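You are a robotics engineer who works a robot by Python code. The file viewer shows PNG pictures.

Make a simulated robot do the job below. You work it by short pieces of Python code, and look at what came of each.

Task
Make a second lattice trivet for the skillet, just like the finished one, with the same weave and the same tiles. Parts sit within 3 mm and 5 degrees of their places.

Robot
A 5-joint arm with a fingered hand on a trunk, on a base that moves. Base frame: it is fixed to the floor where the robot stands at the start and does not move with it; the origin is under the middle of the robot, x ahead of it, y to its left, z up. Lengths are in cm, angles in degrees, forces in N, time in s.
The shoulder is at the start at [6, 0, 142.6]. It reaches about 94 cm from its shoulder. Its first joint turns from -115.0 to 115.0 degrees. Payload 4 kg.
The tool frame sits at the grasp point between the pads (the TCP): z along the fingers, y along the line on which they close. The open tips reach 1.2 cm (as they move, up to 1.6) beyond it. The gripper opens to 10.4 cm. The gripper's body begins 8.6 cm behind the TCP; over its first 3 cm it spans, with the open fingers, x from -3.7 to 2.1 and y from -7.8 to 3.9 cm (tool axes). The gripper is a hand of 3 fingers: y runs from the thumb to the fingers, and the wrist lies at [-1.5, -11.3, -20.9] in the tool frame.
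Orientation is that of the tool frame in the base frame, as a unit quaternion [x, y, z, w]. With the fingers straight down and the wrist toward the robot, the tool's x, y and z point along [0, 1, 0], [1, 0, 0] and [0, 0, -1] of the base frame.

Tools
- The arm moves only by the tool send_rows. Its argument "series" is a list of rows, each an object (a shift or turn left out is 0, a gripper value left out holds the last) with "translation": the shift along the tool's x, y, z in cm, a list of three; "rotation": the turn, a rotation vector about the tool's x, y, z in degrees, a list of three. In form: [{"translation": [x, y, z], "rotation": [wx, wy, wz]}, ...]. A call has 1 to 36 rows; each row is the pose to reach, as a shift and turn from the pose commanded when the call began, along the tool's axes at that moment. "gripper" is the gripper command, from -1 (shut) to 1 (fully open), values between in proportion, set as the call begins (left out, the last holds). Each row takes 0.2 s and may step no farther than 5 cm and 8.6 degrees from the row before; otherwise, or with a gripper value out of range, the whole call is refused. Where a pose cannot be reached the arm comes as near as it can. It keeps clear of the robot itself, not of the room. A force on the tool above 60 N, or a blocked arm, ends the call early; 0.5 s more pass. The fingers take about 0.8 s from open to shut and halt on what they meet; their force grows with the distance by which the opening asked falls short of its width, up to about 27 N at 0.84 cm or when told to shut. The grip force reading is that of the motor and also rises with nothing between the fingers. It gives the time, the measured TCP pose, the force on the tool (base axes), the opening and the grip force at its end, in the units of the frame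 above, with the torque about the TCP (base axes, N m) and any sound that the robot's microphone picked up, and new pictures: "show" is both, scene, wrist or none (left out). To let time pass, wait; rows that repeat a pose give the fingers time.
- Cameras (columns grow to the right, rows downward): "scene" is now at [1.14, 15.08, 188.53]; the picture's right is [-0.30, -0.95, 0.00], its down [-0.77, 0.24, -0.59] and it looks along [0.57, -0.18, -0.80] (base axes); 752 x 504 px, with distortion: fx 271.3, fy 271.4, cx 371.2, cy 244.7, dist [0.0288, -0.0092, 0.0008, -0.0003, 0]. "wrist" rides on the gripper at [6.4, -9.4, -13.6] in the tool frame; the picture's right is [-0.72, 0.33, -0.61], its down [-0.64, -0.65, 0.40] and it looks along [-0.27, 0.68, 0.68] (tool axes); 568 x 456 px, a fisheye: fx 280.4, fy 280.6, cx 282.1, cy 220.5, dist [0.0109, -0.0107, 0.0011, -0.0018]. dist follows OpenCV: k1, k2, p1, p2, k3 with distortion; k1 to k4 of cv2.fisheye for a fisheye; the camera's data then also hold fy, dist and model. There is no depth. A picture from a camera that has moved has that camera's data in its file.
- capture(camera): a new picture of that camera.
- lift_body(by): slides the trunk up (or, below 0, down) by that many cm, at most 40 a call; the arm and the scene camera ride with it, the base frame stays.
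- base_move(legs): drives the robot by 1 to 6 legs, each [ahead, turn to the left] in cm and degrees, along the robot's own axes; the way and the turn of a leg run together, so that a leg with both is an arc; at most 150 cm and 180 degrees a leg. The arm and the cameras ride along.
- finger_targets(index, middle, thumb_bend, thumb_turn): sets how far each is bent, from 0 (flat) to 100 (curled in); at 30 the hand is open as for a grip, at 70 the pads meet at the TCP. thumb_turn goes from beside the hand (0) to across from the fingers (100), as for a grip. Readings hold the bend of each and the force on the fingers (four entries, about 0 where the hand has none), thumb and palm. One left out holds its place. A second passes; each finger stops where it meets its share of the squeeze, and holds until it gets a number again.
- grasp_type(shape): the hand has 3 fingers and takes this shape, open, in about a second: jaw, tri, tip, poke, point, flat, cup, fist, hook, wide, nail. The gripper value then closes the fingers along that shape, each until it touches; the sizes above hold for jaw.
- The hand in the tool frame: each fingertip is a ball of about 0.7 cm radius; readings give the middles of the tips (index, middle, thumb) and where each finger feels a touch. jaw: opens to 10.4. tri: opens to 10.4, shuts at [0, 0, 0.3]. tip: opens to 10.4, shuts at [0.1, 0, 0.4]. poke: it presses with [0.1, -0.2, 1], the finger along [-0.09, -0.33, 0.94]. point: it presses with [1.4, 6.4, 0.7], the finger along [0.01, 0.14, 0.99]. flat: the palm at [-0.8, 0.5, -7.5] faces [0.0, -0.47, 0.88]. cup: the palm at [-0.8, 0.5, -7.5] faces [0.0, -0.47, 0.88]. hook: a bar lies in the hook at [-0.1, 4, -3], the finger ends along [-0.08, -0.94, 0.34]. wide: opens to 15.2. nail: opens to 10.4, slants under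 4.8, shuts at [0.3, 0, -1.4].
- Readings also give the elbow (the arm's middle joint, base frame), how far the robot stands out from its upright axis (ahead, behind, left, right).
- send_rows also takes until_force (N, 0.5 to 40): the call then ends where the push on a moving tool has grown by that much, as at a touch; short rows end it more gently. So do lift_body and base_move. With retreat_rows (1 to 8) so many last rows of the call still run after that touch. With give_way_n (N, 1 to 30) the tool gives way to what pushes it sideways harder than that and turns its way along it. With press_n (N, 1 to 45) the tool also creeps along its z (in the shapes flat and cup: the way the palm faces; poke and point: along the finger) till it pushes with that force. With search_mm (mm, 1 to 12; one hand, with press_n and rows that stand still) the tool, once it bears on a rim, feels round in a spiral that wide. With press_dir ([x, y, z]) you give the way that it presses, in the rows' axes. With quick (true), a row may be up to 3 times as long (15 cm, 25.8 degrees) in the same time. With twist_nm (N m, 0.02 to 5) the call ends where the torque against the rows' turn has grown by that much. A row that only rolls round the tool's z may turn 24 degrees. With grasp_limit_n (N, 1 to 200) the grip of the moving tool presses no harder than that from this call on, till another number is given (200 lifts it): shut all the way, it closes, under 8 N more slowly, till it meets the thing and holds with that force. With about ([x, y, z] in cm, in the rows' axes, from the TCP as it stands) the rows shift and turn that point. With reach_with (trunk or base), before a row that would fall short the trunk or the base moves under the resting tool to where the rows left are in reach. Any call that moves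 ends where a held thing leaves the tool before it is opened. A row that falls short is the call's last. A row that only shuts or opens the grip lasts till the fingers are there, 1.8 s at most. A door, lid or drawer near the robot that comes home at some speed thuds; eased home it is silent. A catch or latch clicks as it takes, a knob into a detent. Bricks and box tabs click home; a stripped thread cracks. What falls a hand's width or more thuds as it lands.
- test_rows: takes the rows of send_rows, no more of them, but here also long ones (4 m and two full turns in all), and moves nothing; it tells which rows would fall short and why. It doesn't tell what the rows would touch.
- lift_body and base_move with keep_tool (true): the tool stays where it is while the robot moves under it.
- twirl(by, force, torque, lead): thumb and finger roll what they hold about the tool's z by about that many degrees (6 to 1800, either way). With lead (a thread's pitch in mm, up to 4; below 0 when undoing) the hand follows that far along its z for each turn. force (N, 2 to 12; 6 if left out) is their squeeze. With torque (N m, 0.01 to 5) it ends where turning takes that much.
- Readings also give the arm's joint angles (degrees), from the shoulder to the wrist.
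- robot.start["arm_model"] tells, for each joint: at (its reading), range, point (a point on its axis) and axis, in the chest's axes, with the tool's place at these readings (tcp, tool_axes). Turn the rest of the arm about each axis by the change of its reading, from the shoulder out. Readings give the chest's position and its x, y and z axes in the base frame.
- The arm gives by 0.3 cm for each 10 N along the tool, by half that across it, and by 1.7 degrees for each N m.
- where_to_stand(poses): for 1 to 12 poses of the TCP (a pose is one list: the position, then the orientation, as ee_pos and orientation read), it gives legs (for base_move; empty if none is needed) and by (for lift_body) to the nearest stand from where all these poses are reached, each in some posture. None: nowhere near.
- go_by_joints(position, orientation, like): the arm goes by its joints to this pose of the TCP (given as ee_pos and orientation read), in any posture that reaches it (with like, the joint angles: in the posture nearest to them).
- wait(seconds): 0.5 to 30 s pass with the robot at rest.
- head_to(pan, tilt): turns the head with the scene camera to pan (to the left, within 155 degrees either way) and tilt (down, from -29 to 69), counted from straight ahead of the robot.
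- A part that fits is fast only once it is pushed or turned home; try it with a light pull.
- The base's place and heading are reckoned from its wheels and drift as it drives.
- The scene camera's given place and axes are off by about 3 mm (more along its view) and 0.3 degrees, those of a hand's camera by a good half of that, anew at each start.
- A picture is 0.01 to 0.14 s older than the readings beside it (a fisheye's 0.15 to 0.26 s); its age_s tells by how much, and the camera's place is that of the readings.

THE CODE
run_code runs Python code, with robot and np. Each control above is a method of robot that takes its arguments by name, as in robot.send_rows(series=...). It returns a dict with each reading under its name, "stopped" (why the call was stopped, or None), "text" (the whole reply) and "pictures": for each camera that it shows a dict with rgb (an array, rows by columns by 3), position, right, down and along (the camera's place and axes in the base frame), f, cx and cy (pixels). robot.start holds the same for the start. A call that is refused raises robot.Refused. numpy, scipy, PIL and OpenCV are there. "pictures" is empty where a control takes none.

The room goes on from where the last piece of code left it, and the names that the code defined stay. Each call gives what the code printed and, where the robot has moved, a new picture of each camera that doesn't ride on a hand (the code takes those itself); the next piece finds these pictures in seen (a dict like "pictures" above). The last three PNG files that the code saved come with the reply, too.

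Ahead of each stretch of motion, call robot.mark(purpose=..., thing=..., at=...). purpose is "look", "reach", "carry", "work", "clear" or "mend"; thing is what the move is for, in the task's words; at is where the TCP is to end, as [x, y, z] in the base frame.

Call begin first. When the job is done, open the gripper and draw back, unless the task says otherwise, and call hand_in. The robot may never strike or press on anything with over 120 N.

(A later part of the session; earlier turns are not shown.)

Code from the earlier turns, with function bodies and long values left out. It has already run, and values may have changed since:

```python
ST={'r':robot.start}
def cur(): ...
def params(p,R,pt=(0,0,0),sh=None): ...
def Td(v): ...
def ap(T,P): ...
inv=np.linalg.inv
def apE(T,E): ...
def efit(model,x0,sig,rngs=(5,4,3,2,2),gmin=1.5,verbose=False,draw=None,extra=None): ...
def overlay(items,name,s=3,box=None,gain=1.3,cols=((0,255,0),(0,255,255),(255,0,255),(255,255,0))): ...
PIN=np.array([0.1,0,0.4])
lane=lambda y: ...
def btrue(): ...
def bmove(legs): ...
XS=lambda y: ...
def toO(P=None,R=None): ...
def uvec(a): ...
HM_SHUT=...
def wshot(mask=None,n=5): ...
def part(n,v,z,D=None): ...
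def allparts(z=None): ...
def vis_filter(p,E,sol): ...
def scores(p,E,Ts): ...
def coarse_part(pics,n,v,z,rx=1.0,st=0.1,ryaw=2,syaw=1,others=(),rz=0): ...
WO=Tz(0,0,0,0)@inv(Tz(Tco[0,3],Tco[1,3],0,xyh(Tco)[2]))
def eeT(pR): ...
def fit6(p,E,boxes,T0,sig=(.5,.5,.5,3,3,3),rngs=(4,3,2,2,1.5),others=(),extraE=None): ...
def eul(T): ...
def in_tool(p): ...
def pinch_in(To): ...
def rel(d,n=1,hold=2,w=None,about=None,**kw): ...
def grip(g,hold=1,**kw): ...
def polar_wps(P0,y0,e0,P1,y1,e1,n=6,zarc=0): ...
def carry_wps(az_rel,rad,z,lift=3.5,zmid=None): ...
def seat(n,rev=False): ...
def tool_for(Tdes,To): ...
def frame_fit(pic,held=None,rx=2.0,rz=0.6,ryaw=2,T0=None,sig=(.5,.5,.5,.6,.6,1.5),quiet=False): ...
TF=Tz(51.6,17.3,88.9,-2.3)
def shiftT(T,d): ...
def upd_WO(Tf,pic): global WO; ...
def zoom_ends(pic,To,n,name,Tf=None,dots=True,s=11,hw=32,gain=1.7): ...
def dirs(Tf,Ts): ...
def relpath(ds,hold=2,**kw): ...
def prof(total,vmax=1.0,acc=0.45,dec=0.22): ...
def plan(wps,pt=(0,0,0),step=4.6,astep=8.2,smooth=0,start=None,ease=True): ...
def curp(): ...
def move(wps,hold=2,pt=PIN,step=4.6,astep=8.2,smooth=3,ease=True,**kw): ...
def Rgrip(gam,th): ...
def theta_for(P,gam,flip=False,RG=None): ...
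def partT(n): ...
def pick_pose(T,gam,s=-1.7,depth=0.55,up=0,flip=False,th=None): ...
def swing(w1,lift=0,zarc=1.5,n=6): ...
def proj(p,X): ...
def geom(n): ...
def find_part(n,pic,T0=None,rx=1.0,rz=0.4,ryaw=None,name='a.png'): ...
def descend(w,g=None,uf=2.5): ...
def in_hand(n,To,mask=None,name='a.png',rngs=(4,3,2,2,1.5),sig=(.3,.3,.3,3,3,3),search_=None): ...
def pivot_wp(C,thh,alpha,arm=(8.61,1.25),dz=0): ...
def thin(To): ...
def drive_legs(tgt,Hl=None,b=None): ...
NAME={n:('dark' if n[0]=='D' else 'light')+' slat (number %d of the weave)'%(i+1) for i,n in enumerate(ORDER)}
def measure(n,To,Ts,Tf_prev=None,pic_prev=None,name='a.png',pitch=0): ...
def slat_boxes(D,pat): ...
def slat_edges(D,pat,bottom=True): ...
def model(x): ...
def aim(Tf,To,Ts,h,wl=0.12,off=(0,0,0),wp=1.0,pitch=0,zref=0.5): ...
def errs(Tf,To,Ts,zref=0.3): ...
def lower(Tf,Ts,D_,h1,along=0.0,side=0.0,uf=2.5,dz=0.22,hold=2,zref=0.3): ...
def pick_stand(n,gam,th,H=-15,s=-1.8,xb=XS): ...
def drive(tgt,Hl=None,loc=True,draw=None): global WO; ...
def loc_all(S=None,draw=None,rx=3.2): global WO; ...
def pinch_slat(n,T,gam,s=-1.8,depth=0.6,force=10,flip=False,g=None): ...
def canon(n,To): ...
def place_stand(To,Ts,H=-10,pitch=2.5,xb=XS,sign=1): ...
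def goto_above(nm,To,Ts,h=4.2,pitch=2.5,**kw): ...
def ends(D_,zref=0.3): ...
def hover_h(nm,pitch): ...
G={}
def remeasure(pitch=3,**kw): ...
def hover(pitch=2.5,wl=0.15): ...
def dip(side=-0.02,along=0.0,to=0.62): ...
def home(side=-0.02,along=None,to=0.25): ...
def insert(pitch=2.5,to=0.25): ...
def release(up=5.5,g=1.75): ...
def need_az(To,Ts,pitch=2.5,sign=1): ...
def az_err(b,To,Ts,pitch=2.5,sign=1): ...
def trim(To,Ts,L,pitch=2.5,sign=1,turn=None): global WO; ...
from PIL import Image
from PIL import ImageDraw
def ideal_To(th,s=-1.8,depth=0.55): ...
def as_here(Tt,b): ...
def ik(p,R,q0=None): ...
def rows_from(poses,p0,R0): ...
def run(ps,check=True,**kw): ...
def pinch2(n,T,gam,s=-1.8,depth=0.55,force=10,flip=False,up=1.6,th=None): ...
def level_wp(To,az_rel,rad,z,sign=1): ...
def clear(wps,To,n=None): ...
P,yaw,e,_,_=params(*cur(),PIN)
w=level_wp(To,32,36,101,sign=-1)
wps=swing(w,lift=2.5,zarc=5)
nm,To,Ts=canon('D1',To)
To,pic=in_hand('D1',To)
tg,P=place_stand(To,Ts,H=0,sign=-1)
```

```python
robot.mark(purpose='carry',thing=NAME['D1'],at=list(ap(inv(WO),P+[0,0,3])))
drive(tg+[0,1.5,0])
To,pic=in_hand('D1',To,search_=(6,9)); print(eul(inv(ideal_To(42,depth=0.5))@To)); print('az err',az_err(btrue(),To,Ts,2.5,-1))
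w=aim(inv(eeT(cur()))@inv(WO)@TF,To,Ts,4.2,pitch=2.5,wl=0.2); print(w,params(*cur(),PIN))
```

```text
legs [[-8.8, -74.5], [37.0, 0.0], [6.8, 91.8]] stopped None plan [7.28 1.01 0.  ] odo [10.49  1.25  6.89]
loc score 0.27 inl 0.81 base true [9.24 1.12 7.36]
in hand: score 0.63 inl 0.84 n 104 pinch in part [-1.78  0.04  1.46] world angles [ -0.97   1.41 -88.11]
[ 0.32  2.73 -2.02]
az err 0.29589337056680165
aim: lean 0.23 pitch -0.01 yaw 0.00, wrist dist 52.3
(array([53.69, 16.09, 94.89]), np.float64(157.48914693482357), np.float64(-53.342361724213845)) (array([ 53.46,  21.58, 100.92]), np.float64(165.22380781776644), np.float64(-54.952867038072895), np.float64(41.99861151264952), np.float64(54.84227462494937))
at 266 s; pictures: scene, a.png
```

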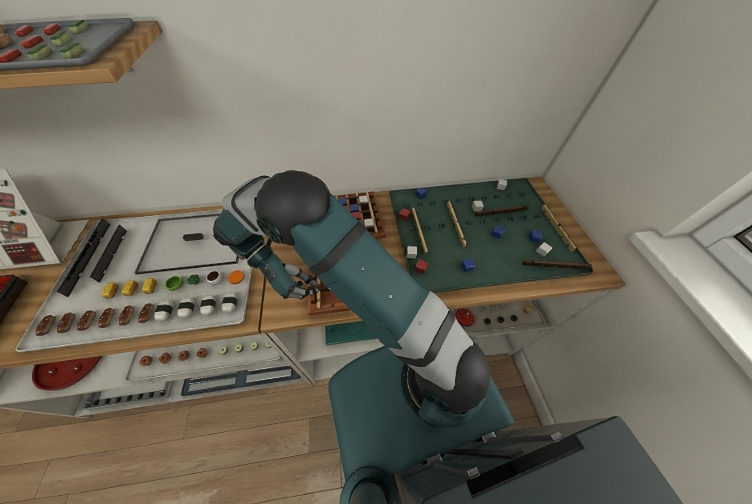

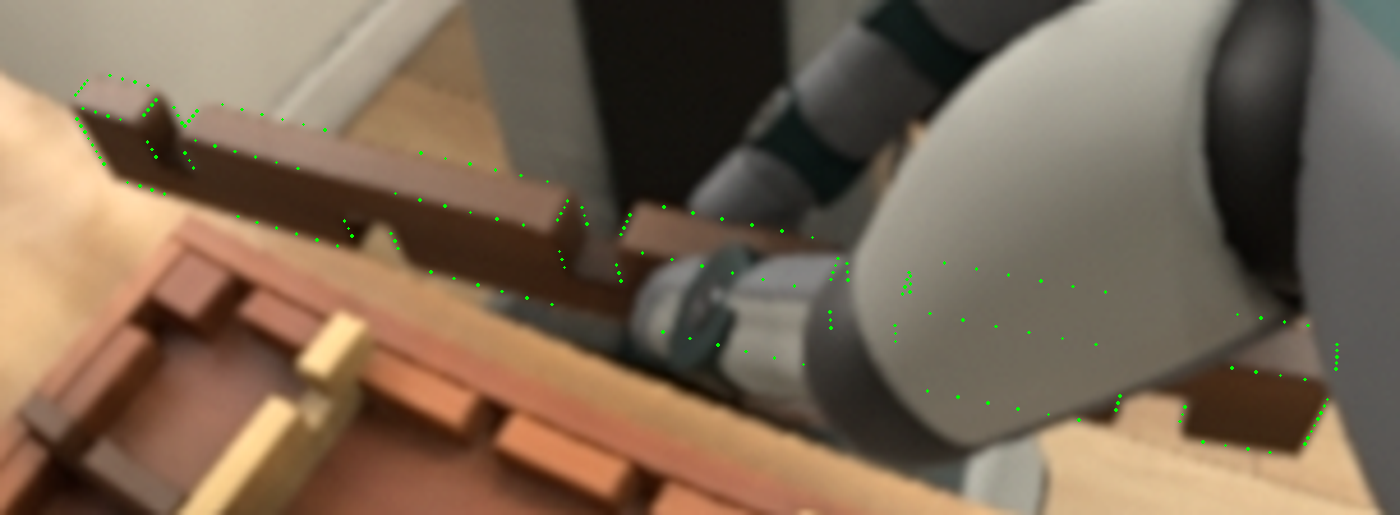

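```python
pic=wshot(HM_SHUT); Tf,mf=frame_fit(pic,(To,geom(nm)[1]),rx=2.4,rz=0.3,ryaw=3); upd_WO(Tf,pic); overlay(mf,'a.png',gain=1.2)
print('az err',az_err(btrue(),To,Ts,2.5,-1)); w=aim(Tf,To,Ts,4.2,pitch=2.5,wl=0.2)
```

```text
frame: score 0.77 inl 0.90 n 563 odo [61.76 13.54 89.29] [ 0.13 -0.28 -5.87]
base true [8.91 1.17 7.27] frame z 89.29
az err 0.04080942358805828
aim: lean -0.70 pitch 0.03 yaw -0.01, wrist dist 52.7
at 266 s; pictures: a.png
```

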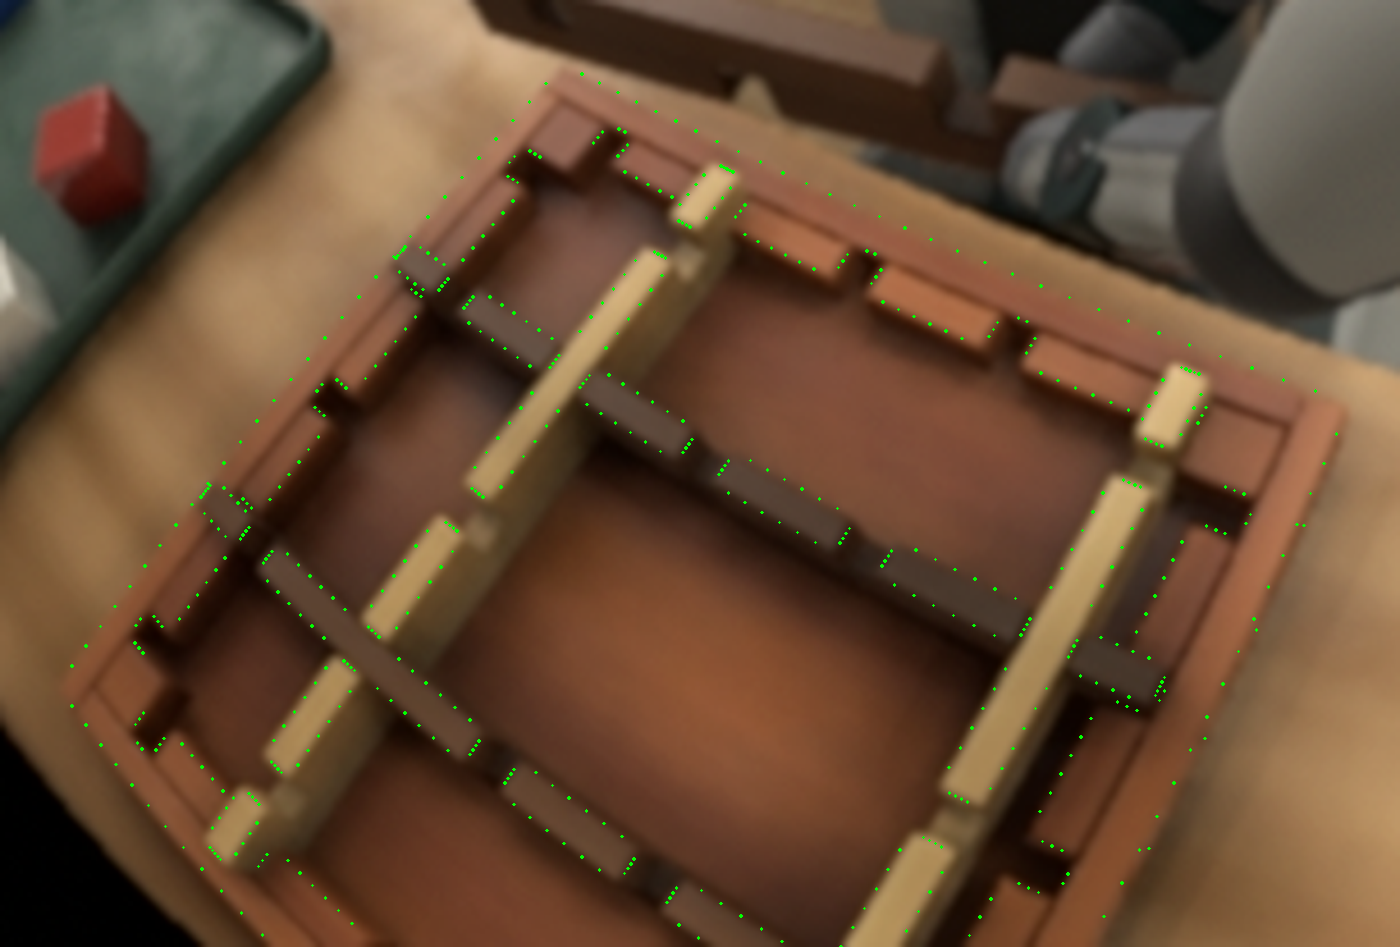

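```python
w=aim(Tf,To,Ts,2.9,pitch=2.5,wl=0.2); robot.mark(purpose='carry',thing=NAME[nm],at=list(w[0])); move([w],hold=3,step=2.5)
To,Tf,pic,D_=measure(nm,To,Ts,pitch=3); G.update(nm=nm,To=To,Tf=Tf,pic=pic,D=D_,Ts=Ts)
```

```text
aim: lean -0.71 pitch 0.03 yaw -0.01, wrist dist 52.9
t 268.4 rows 7 at [53.87 16.18 93.83] err [-0.12  0.11  0.14] yaw 0.18 e -0.20 F [0.34, -0.2, -0.29] ff [8.5, 0.1, 0.0, 0.0, 8.5, 0.1] w 0.79
in hand: score 0.57 inl 0.72 n 99 pinch in part [-1.77  0.07  1.38] world angles [  0.22   2.61 -93.32]
frame: score 0.75 inl 0.77 n 372 odo [61.65 13.66 89.31] [ 0.12 -0.31 -5.99]
base true [9.06 0.96 7.39] frame z 89.31
slat vs slot: along 0.015 | +end side 0.502 up 2.67 | -end side -0.421 up 3.49 | lean -0.0
at 268 s; pictures: scene, a.png
```

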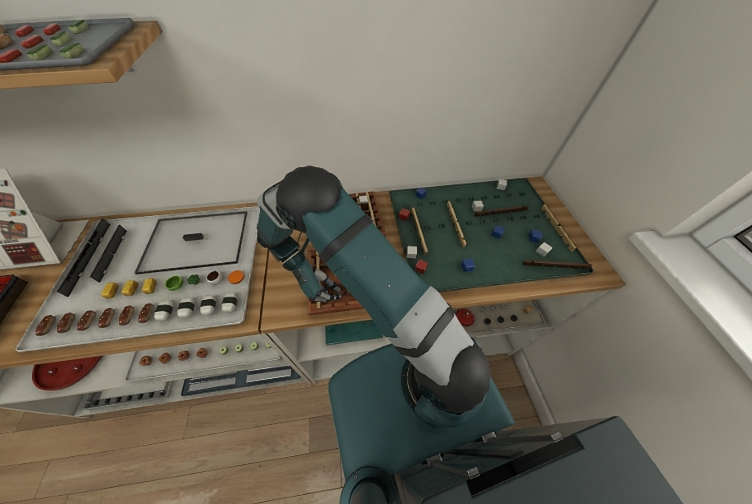

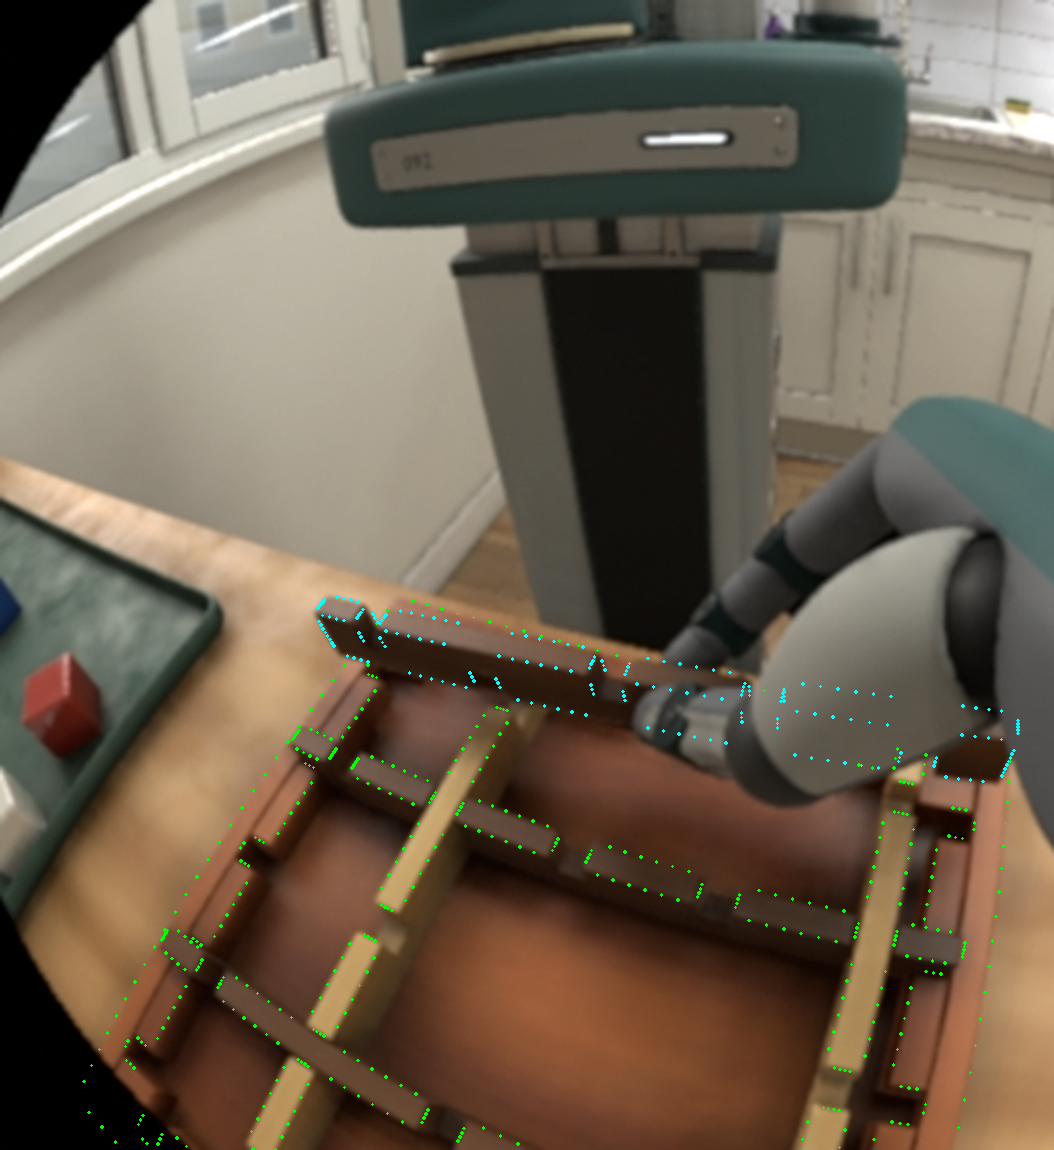

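```python
To2,pic=in_hand('D1',To,search_=(3,5),name='b.png'); print(eul(inv(ideal_To(42,depth=0.5))@To2),eul(inv(To)@To2))
G['To']=To2; remeasure(); aim(G['Tf'],G['To'],Ts,2.47,pitch=2.5,wl=0.15)
```

```text
in hand: score 0.57 inl 0.72 n 100 pinch in part [-1.78  0.09  1.41] world angles [  0.31   2.47 -93.24]
[1.17 2.7  0.42] [ 0.   -0.05  0.02]
in hand: score 0.57 inl 0.71 n 100 pinch in part [-1.78  0.1   1.43] world angles [  0.29   2.37 -93.19]
frame: score 0.75 inl 0.77 n 372 odo [61.65 13.66 89.31] [ 0.13 -0.34 -5.99]
slat vs slot: along 0.017 | +end side 0.498 up 2.67 | -end side -0.429 up 3.48 | lean -0.1
aim: lean 5.70 pitch -0.14 yaw 0.03, wrist dist 51.8
at 268 s; pictures: b.png, a.png
```

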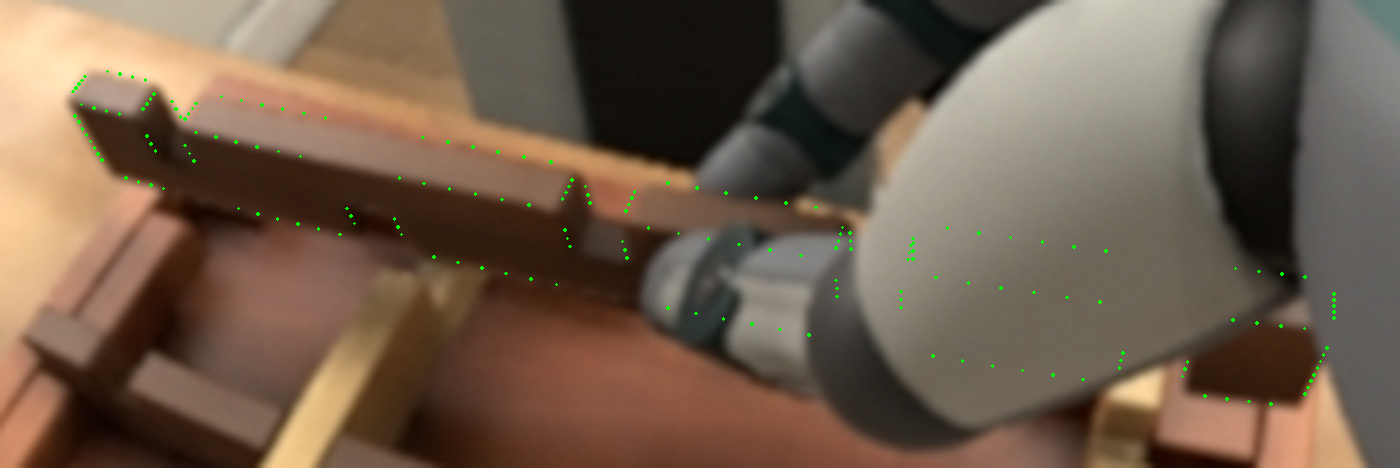

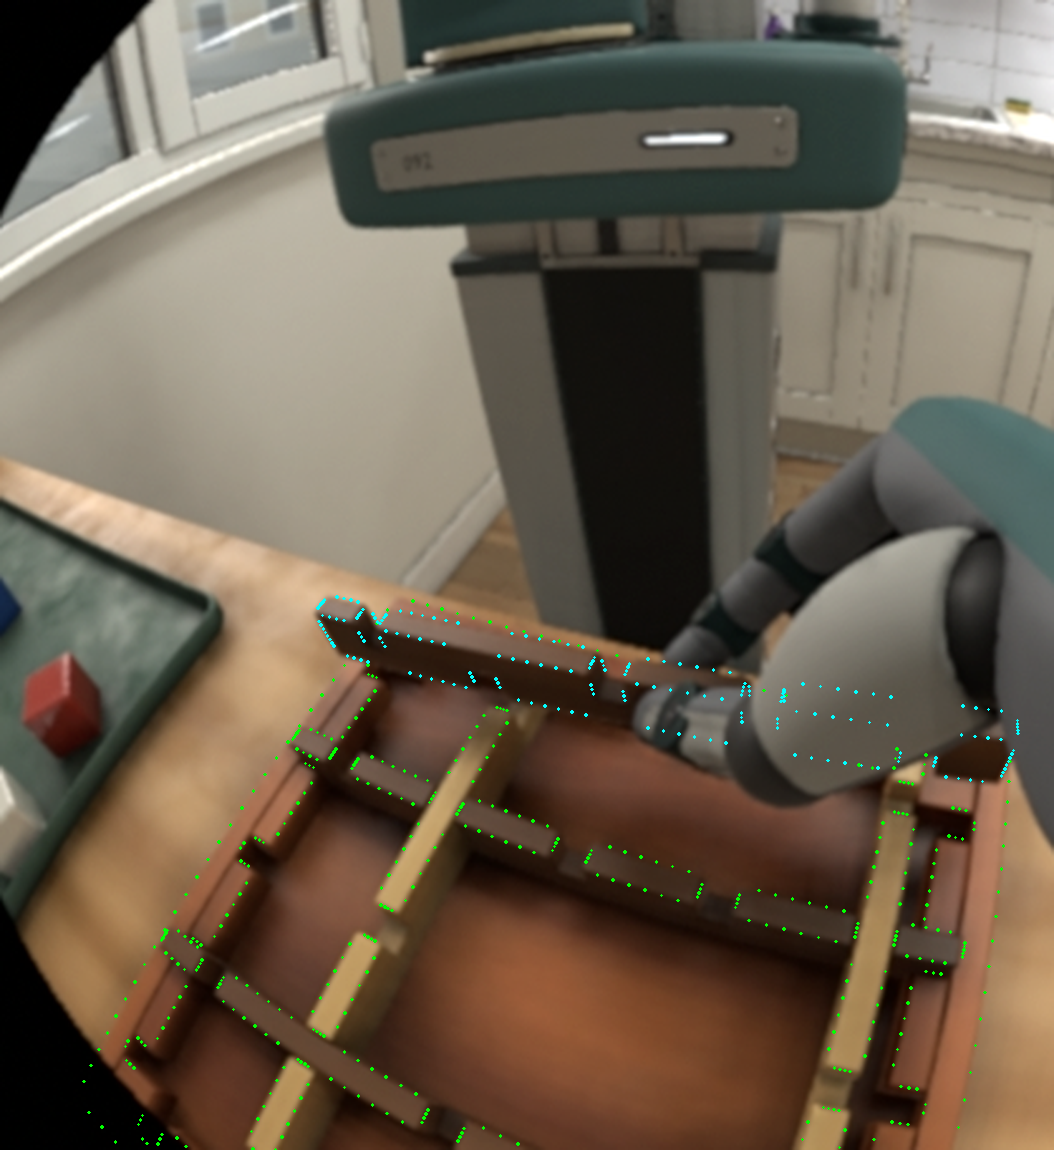

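```python
def sx(x,z=0.3,D_=None):
    D_=G['D'] if D_ is None else D_; a=ap(D_,[x,0,z]); return a[1],a[2]-z
def stepto(d,dz,uf=2.5,zs=0.2,meas=True,hold=2):
    """shift by d (along, side) in the slot's axes, then sink by dz"""
    Rs=dirs(G['Tf'],G['Ts']); d=np.r_[d,0.]; n=int(np.ceil(abs(dz)/zs)); k=int(np.ceil(np.linalg.norm(d)/0.25)) if np.linalg.norm(d)>0.04 else 0
    pre=[d*i/k for i in range(1,k+1)]+([d] if k and n else [])
    r=relpath([Rs@v for v in pre+[d+[0,0,-dz*i/n] for i in range(1,n+1)]],until_force=uf,hold=hold)
    if meas: remeasure()
    return r
def measure(n,To,Ts,Tf_prev=None,pic_prev=None,name='a.png',pitch=0,yaw=3.0):
    To,pic=in_hand(n,To,name=None,search_=(pitch,yaw) if pitch else None,rngs=(3,2,2,1.5),sig=(.15,.15,.15,2,1.5,1.5))
    held=(To,geom(n)[1])
    if Tf_prev is None: Tf,mf=frame_fit(pic,held,rx=1.6,rz=0.3,ryaw=2); upd_WO(Tf,pic)
    else: Tf,mf=frame_fit(pic,held,rx=0.4,rz=0.3,ryaw=0,T0=inv(eeT(pic['ee']))@eeT(pic_prev['ee'])@Tf_prev)
    E,sol=mf[0][1],mf[0][2]
    def md(x):
        T=To@Td(x); return [(in_tool(pic),apE(T,geom(n)[0]),[(T,geom(n)[1])]+sol[:-1])]
    x,info=efit(md,np.zeros(6),(.15,.15,.15,2,1.5,1.5),rngs=(2,1.5,1.5)); m=md(x); To=To@Td(x)
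    if name: overlay(mf+m,name,5,(60,175,400,375),1.3)
    D_=errs(Tf,To,Ts); return To,Tf,pic,D_
s4,u4=sx(4.01); print(s4,u4,sx(-8.02),sx(9.76))
robot.mark(purpose='carry',thing=NAME['D1'],at=list(params(*cur(),PIN)[0]+[0,0,-2.5]))
stepto([-G['D'][0,3],-0.03-s4],u4-1.58)
print([np.round(sx(x),2) for x in (9.76,4.01,-8.02)])
```

```text
0.22484064987651686 2.9109498616326954 (np.float64(-0.34597763470535714), np.float64(3.410012352030744)) (np.float64(0.49767565705405437), np.float64(2.6724120960642184))
t 271.0 moved [-0.24  0.   -1.54] z 92.29 F [-0.45, -0.34, -0.67] ff [8.1, 0.0, 0.1, 0.1, 8.3, 0.0] w 0.52
in hand: score 0.57 inl 0.81 n 101 pinch in part [-1.78  0.07  1.46] world angles [ -0.47   3.02 -94.62]
frame: score 0.74 inl 0.74 n 374 odo [61.58 13.69 89.26] [ 0.28 -0.1  -5.82]
slat vs slot: along 0.025 | +end side 0.015 up 1.03 | -end side -0.389 up 1.96 | lean -0.6
[array([0.01, 1.03]), array([-0.1,  1.3]), array([-0.35,  1.87])]
at 271 s; pictures: scene, a.png
```

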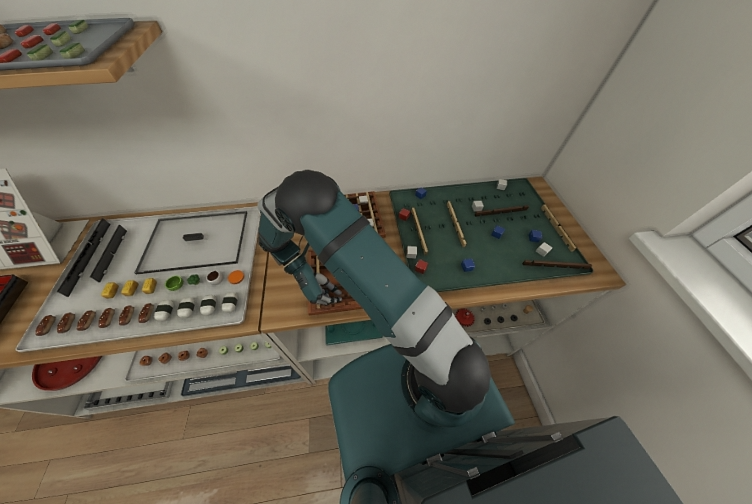

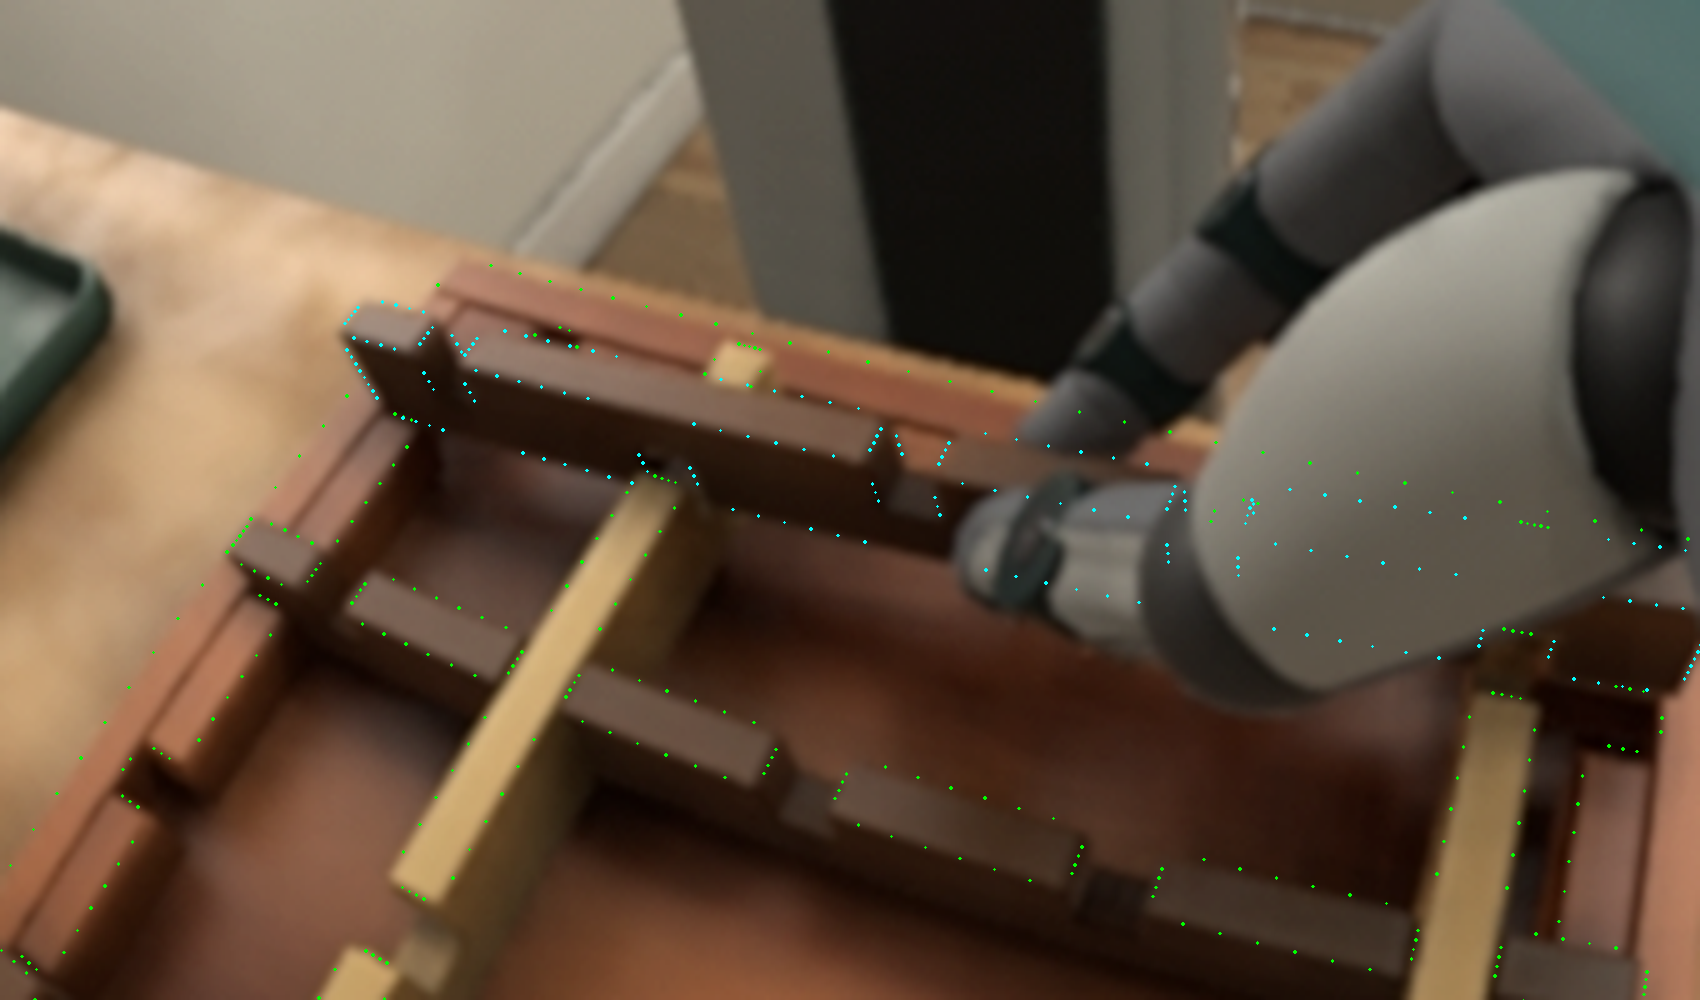

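```python
Rs=dirs(G['Tf'],G['Ts'])
r=relpath([Rs@np.array(v) for v in [(-0.03,0,-0.12),(-0.03,0,-0.22),(-0.03,0.11,-0.22),(-0.03,0.22,-0.22)]],until_force=2.5); remeasure(); print([np.round(sx(x),2) for x in (9.76,4.01,-8.02)])
```

```text
t 272.4 moved [ 0.15 -0.01 -0.04] z 92.25 F [0.0, -0.17, -0.44] ff [8.1, 0.0, 0.0, 0.0, 8.1, 0.0] w 0.52
in hand: score 0.53 inl 0.72 n 96 pinch in part [-1.81  0.07  1.49] world angles [ -0.61   2.05 -95.78]
frame: score 0.74 inl 0.75 n 381 odo [61.49 13.63 89.4 ] [ 0.2  -0.17 -5.81]
slat vs slot: along 0.003 | +end side 0.007 up 1.01 | -end side 0.010 up 1.64 | lean -0.8
[array([0.01, 1.01]), array([0.01, 1.19]), array([0.01, 1.58])]
at 272 s; pictures: scene, a.png
```

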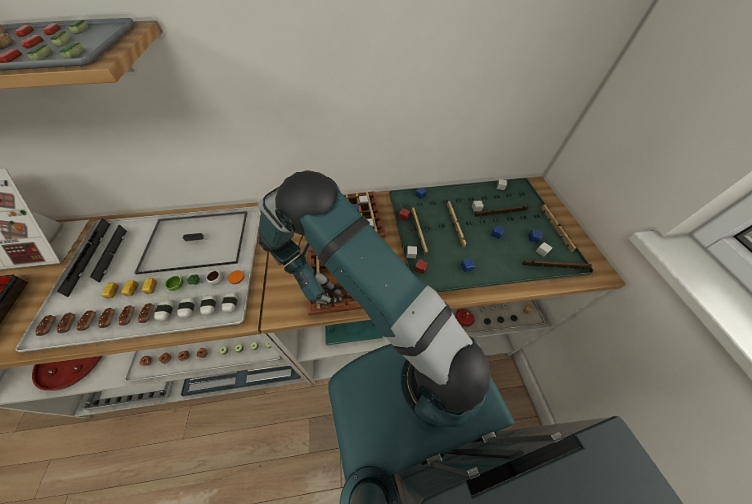

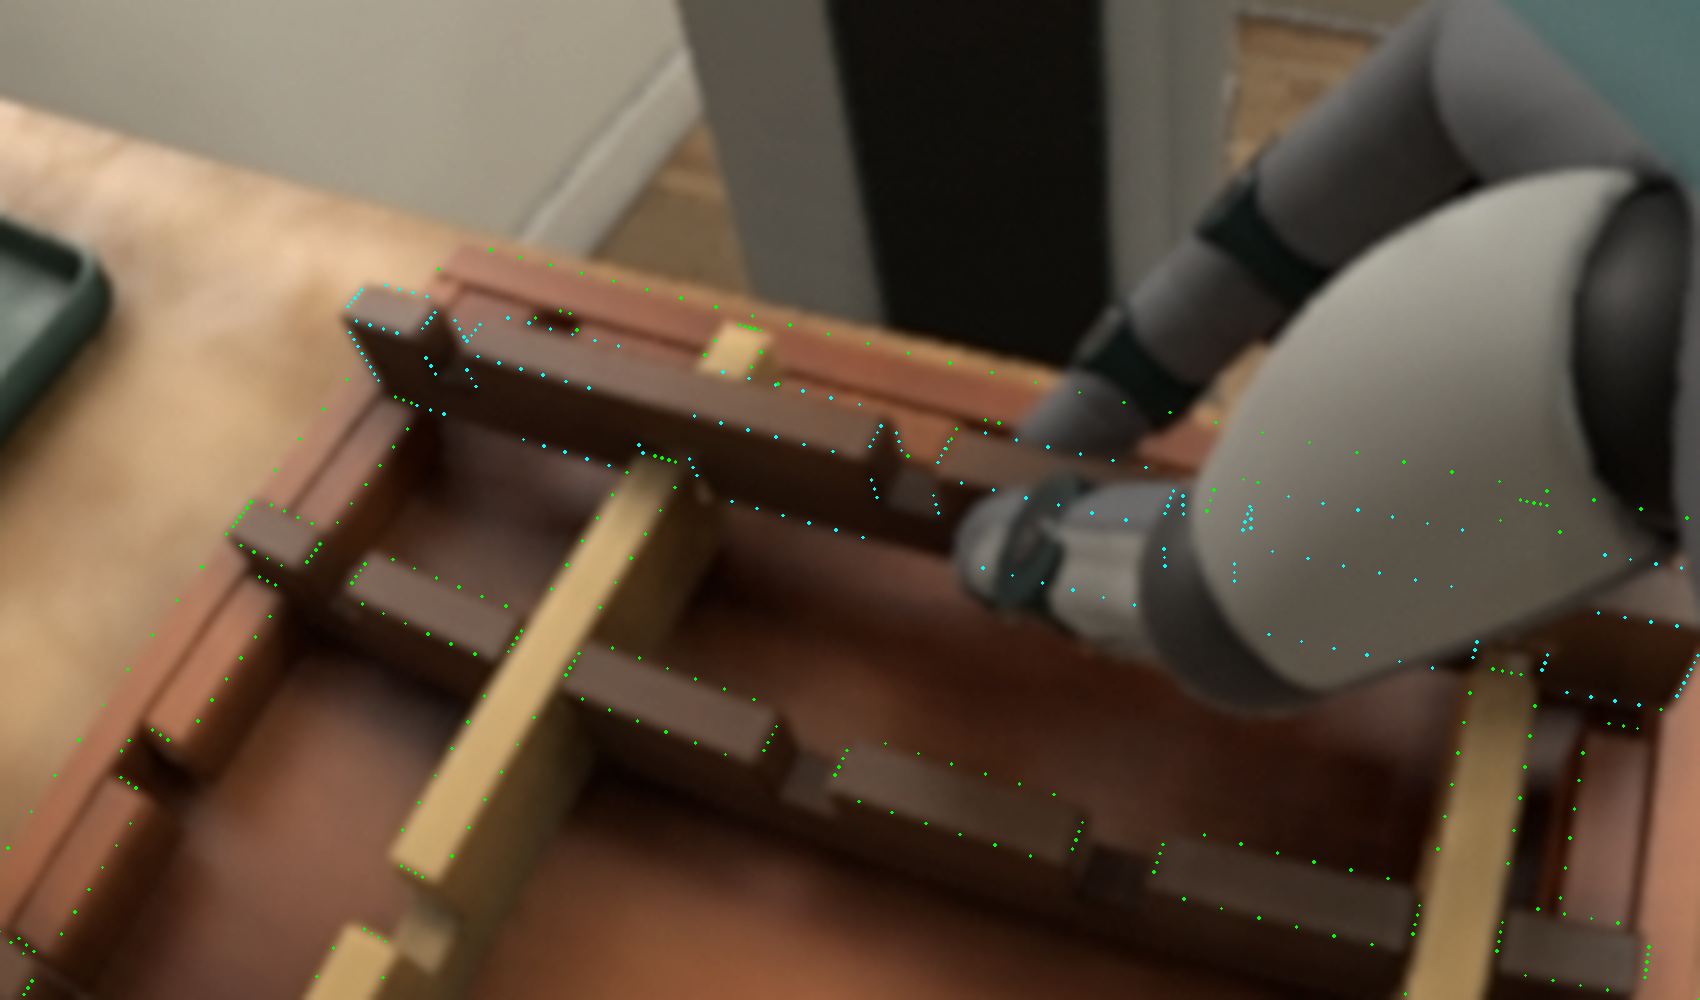

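```python
pic=wshot(HM_SHUT,n=12); p=in_tool(pic)
def zoomat(p,P,name,hw=30,s=14,gain=2.2,gam=0.7,items=None):
    uv=proj(p,np.array([P]))[0].astype(int); box=(uv[0]-hw,uv[1]-hw,uv[0]+hw,uv[1]+hw)
    a=np.clip(255*(p['rgb'].astype(float)/255*gain)**gam,0,255).astype(np.uint8); im=Image.fromarray(a).crop(box).resize((2*hw*s,2*hw*s),Image.BICUBIC); dr=ImageDraw.Draw(im)
    for (A,B,col) in items or []:
        u=(proj(p,np.linspace(A,B,8))+.5-box[:2])*s; dr.line([tuple(v) for v in u],fill=col,width=1)
    im.save(name); return im
Tsl=G['Tf']@Ts; it=[]
for y in (-.465,.465): it+=[(ap(Tsl,[9.28,y,1.1]),ap(Tsl,[10.27,y,1.1]),(0,255,0)),(ap(Tsl,[9.28,y,1.1]),ap(Tsl,[9.28,y,0]),(0,255,0))]
it+=[(ap(Tsl,[10.27,-2,1.1]),ap(Tsl,[10.27,2,1.1]),(0,255,0))]
it+=[(ap(G['To'],[8,.42,0]),ap(G['To'],[10.26,.42,0]),(0,255,255)),(ap(G['To'],[10.26,.42,1.96]),ap(G['To'],[10.26,.42,0]),(0,255,255))]
a=zoomat(p,ap(Tsl,[9.5,0,1.2]),'b.png',hw=26,s=14); b=zoomat(p,ap(Tsl,[9.5,0,1.2]),'b.png',hw=26,s=14,items=it)
im=Image.new('RGB',(2*a.width,a.height)); im.paste(a,(0,0)); im.paste(b,(a.width,0)); im.save('b.png')
```

```text
at 272 s; pictures: b.png
```

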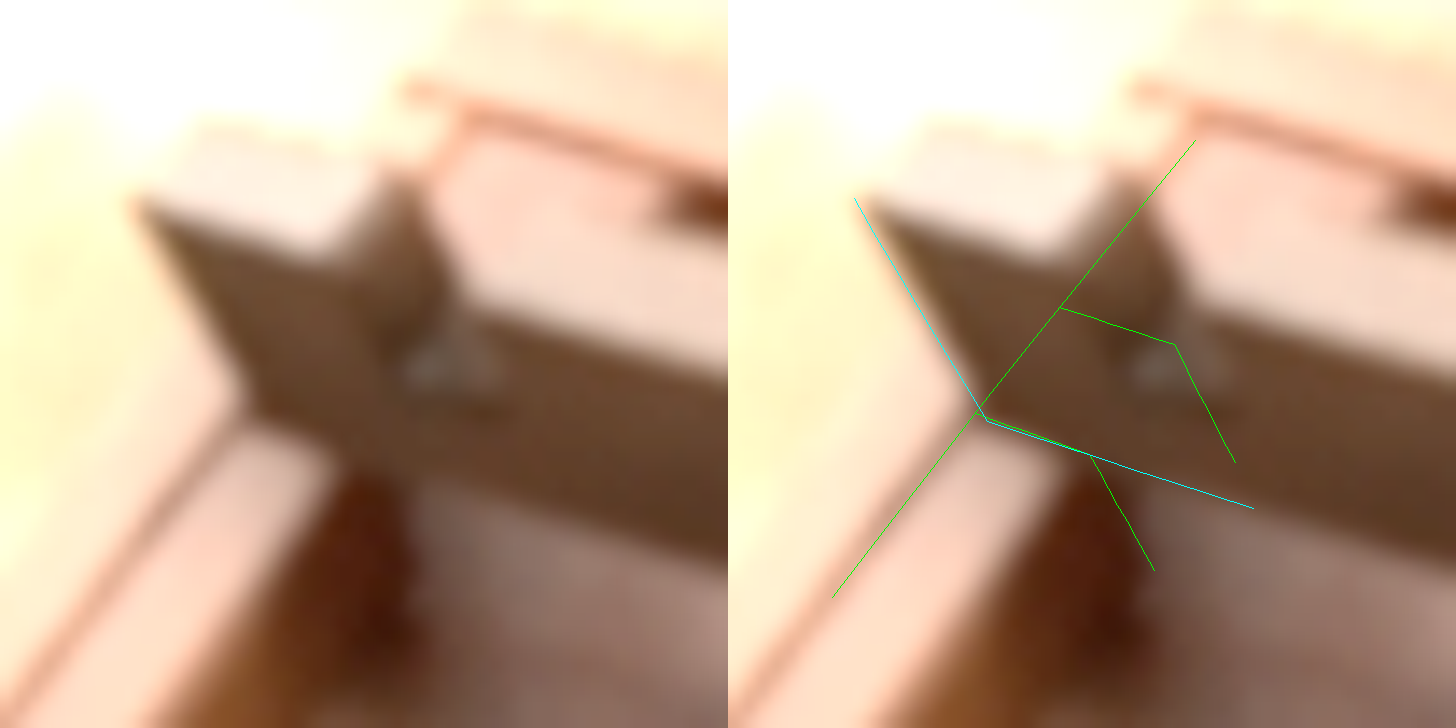

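```python
Rs=dirs(G['Tf'],G['Ts'])
r=relpath([Rs@np.array(v) for v in [(-0.07,-0.04,0),(-0.07,-0.08,-0.1)]],until_force=2.5,hold=3); remeasure(); print([np.round(sx(x),2) for x in (9.76,4.01,-8.02)])
```

```text
t 273.6 moved [-0.07 -0.13 -0.24] z 92.01 F [-0.17, -0.01, -0.12] ff [8.1, 0.0, 0.0, 0.1, 8.1, 0.0] w 0.52
in hand: score 0.57 inl 0.71 n 104 pinch in part [-1.8   0.06  1.5 ] world angles [ -0.47   1.93 -95.47]
frame: score 0.75 inl 0.78 n 385 odo [61.53 13.54 89.19] [ 0.2  -0.18 -5.81]
slat vs slot: along 0.049 | +end side -0.010 up 1.00 | -end side -0.117 up 1.62 | lean -0.5
[array([-0.01,  1.  ]), array([-0.04,  1.18]), array([-0.11,  1.56])]
at 274 s; pictures: scene, a.png
```

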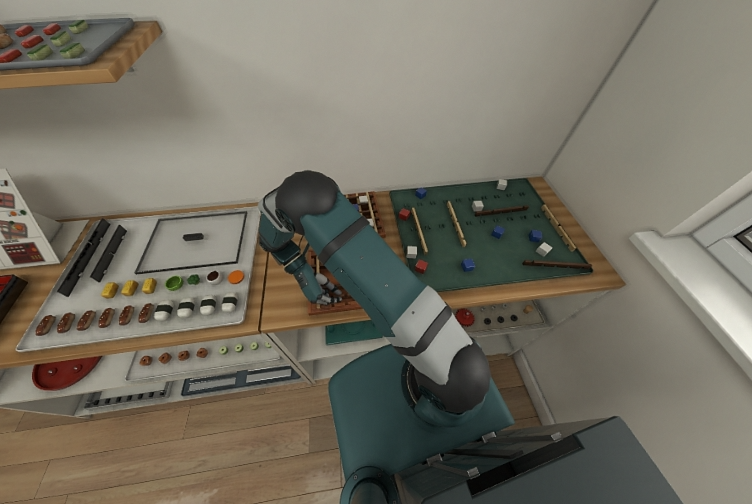

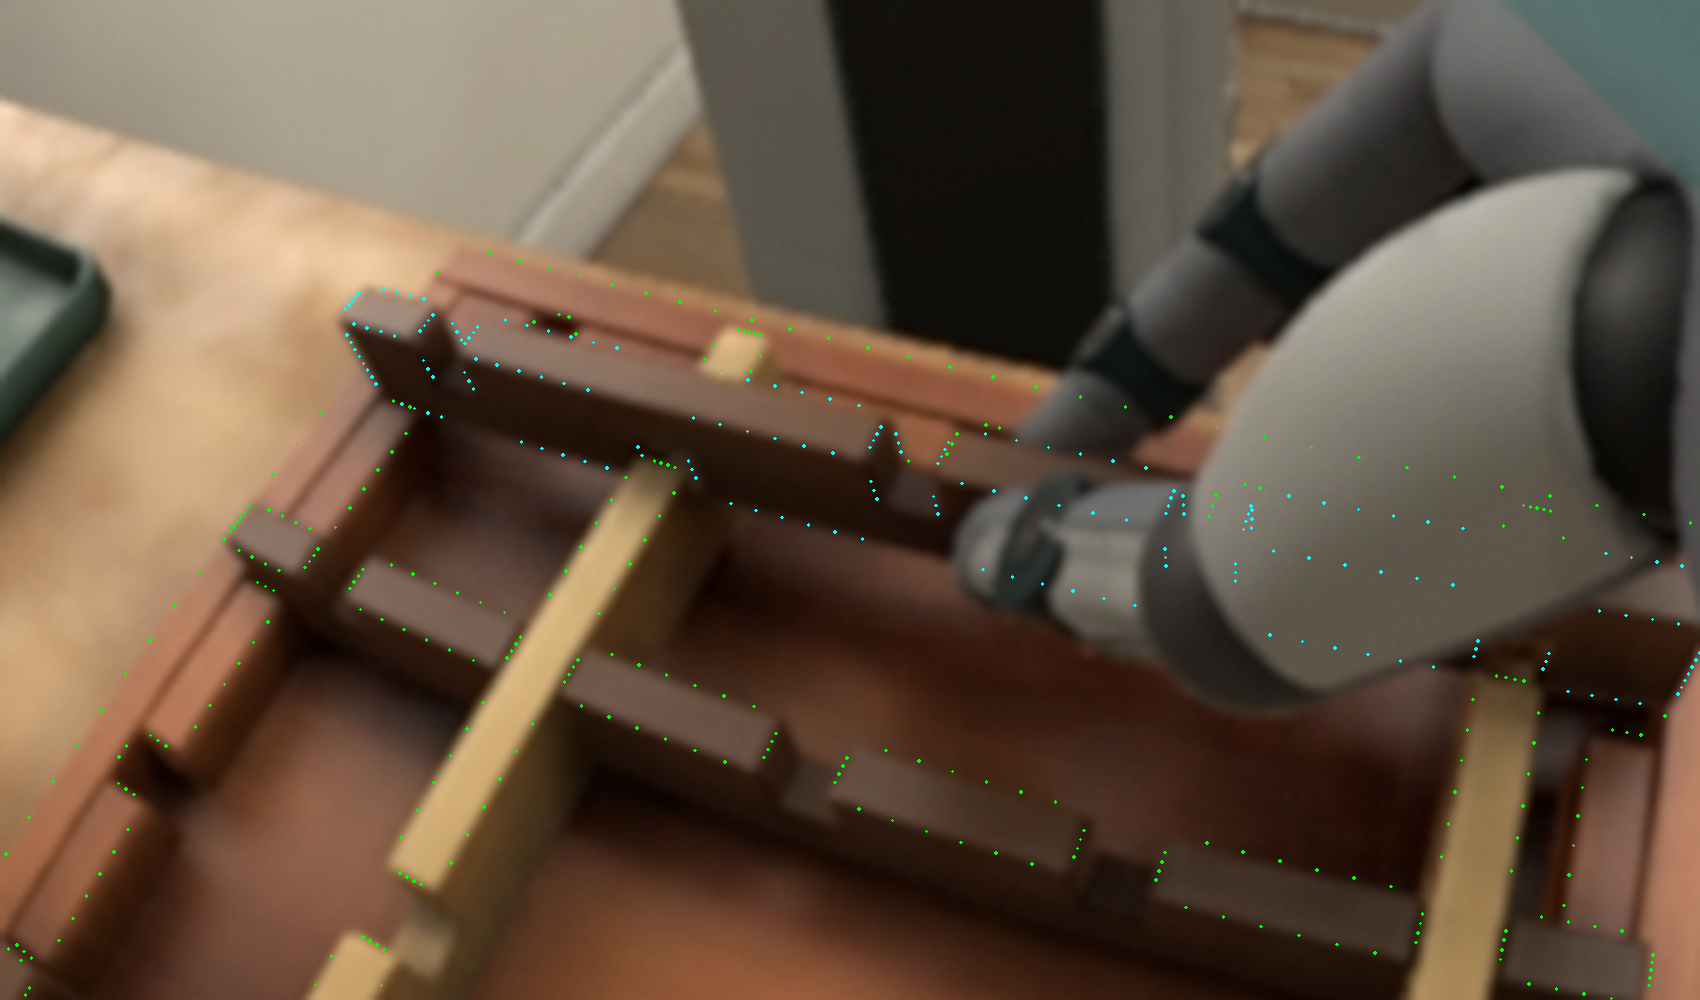

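```python
def wiggle(c,dz,amp=(0.08,0.1),n=6,uf=3,turns=1):
    Rs=dirs(G['Tf'],G['Ts']); pts=[]
    for i in range(1,n+1):
        a=2*np.pi*turns*(i-1)/(n-1); k=0 if i==n else 1
        pts.append([c[0]-k*amp[0]*np.cos(a),c[1]-k*amp[1]*np.sin(a),-dz*i/n])
    r=relpath([Rs@np.array(v) for v in pts],until_force=uf,hold=2); remeasure(); print([np.round(sx(x),2) for x in (9.76,4.01,-4.01,-8.02)]); return r
wiggle((-0.09,0.0),0.32);
```

```text
t 275.4 moved [ 0.08  0.19 -0.42] z 91.59 F [0.0, -0.3, -0.69] ff [7.9, 0.0, 0.1, 0.0, 8.3, 0.1] w 0.51
in hand: score 0.52 inl 0.88 n 91 pinch in part [-1.81  0.07  1.48] world angles [  0.1    0.82 -95.67]
frame: score 0.76 inl 0.80 n 384 odo [61.6  13.64 89.26] [-0.1  -0.12 -5.84]
slat vs slot: along 0.007 | +end side -0.049 up 0.69 | -end side -0.103 up 1.01 | lean -0.1
[array([-0.05,  0.69]), array([-0.06,  0.78]), array([-0.09,  0.91]), array([-0.1 ,  0.98])]
at 275 s; pictures: scene, a.png
```

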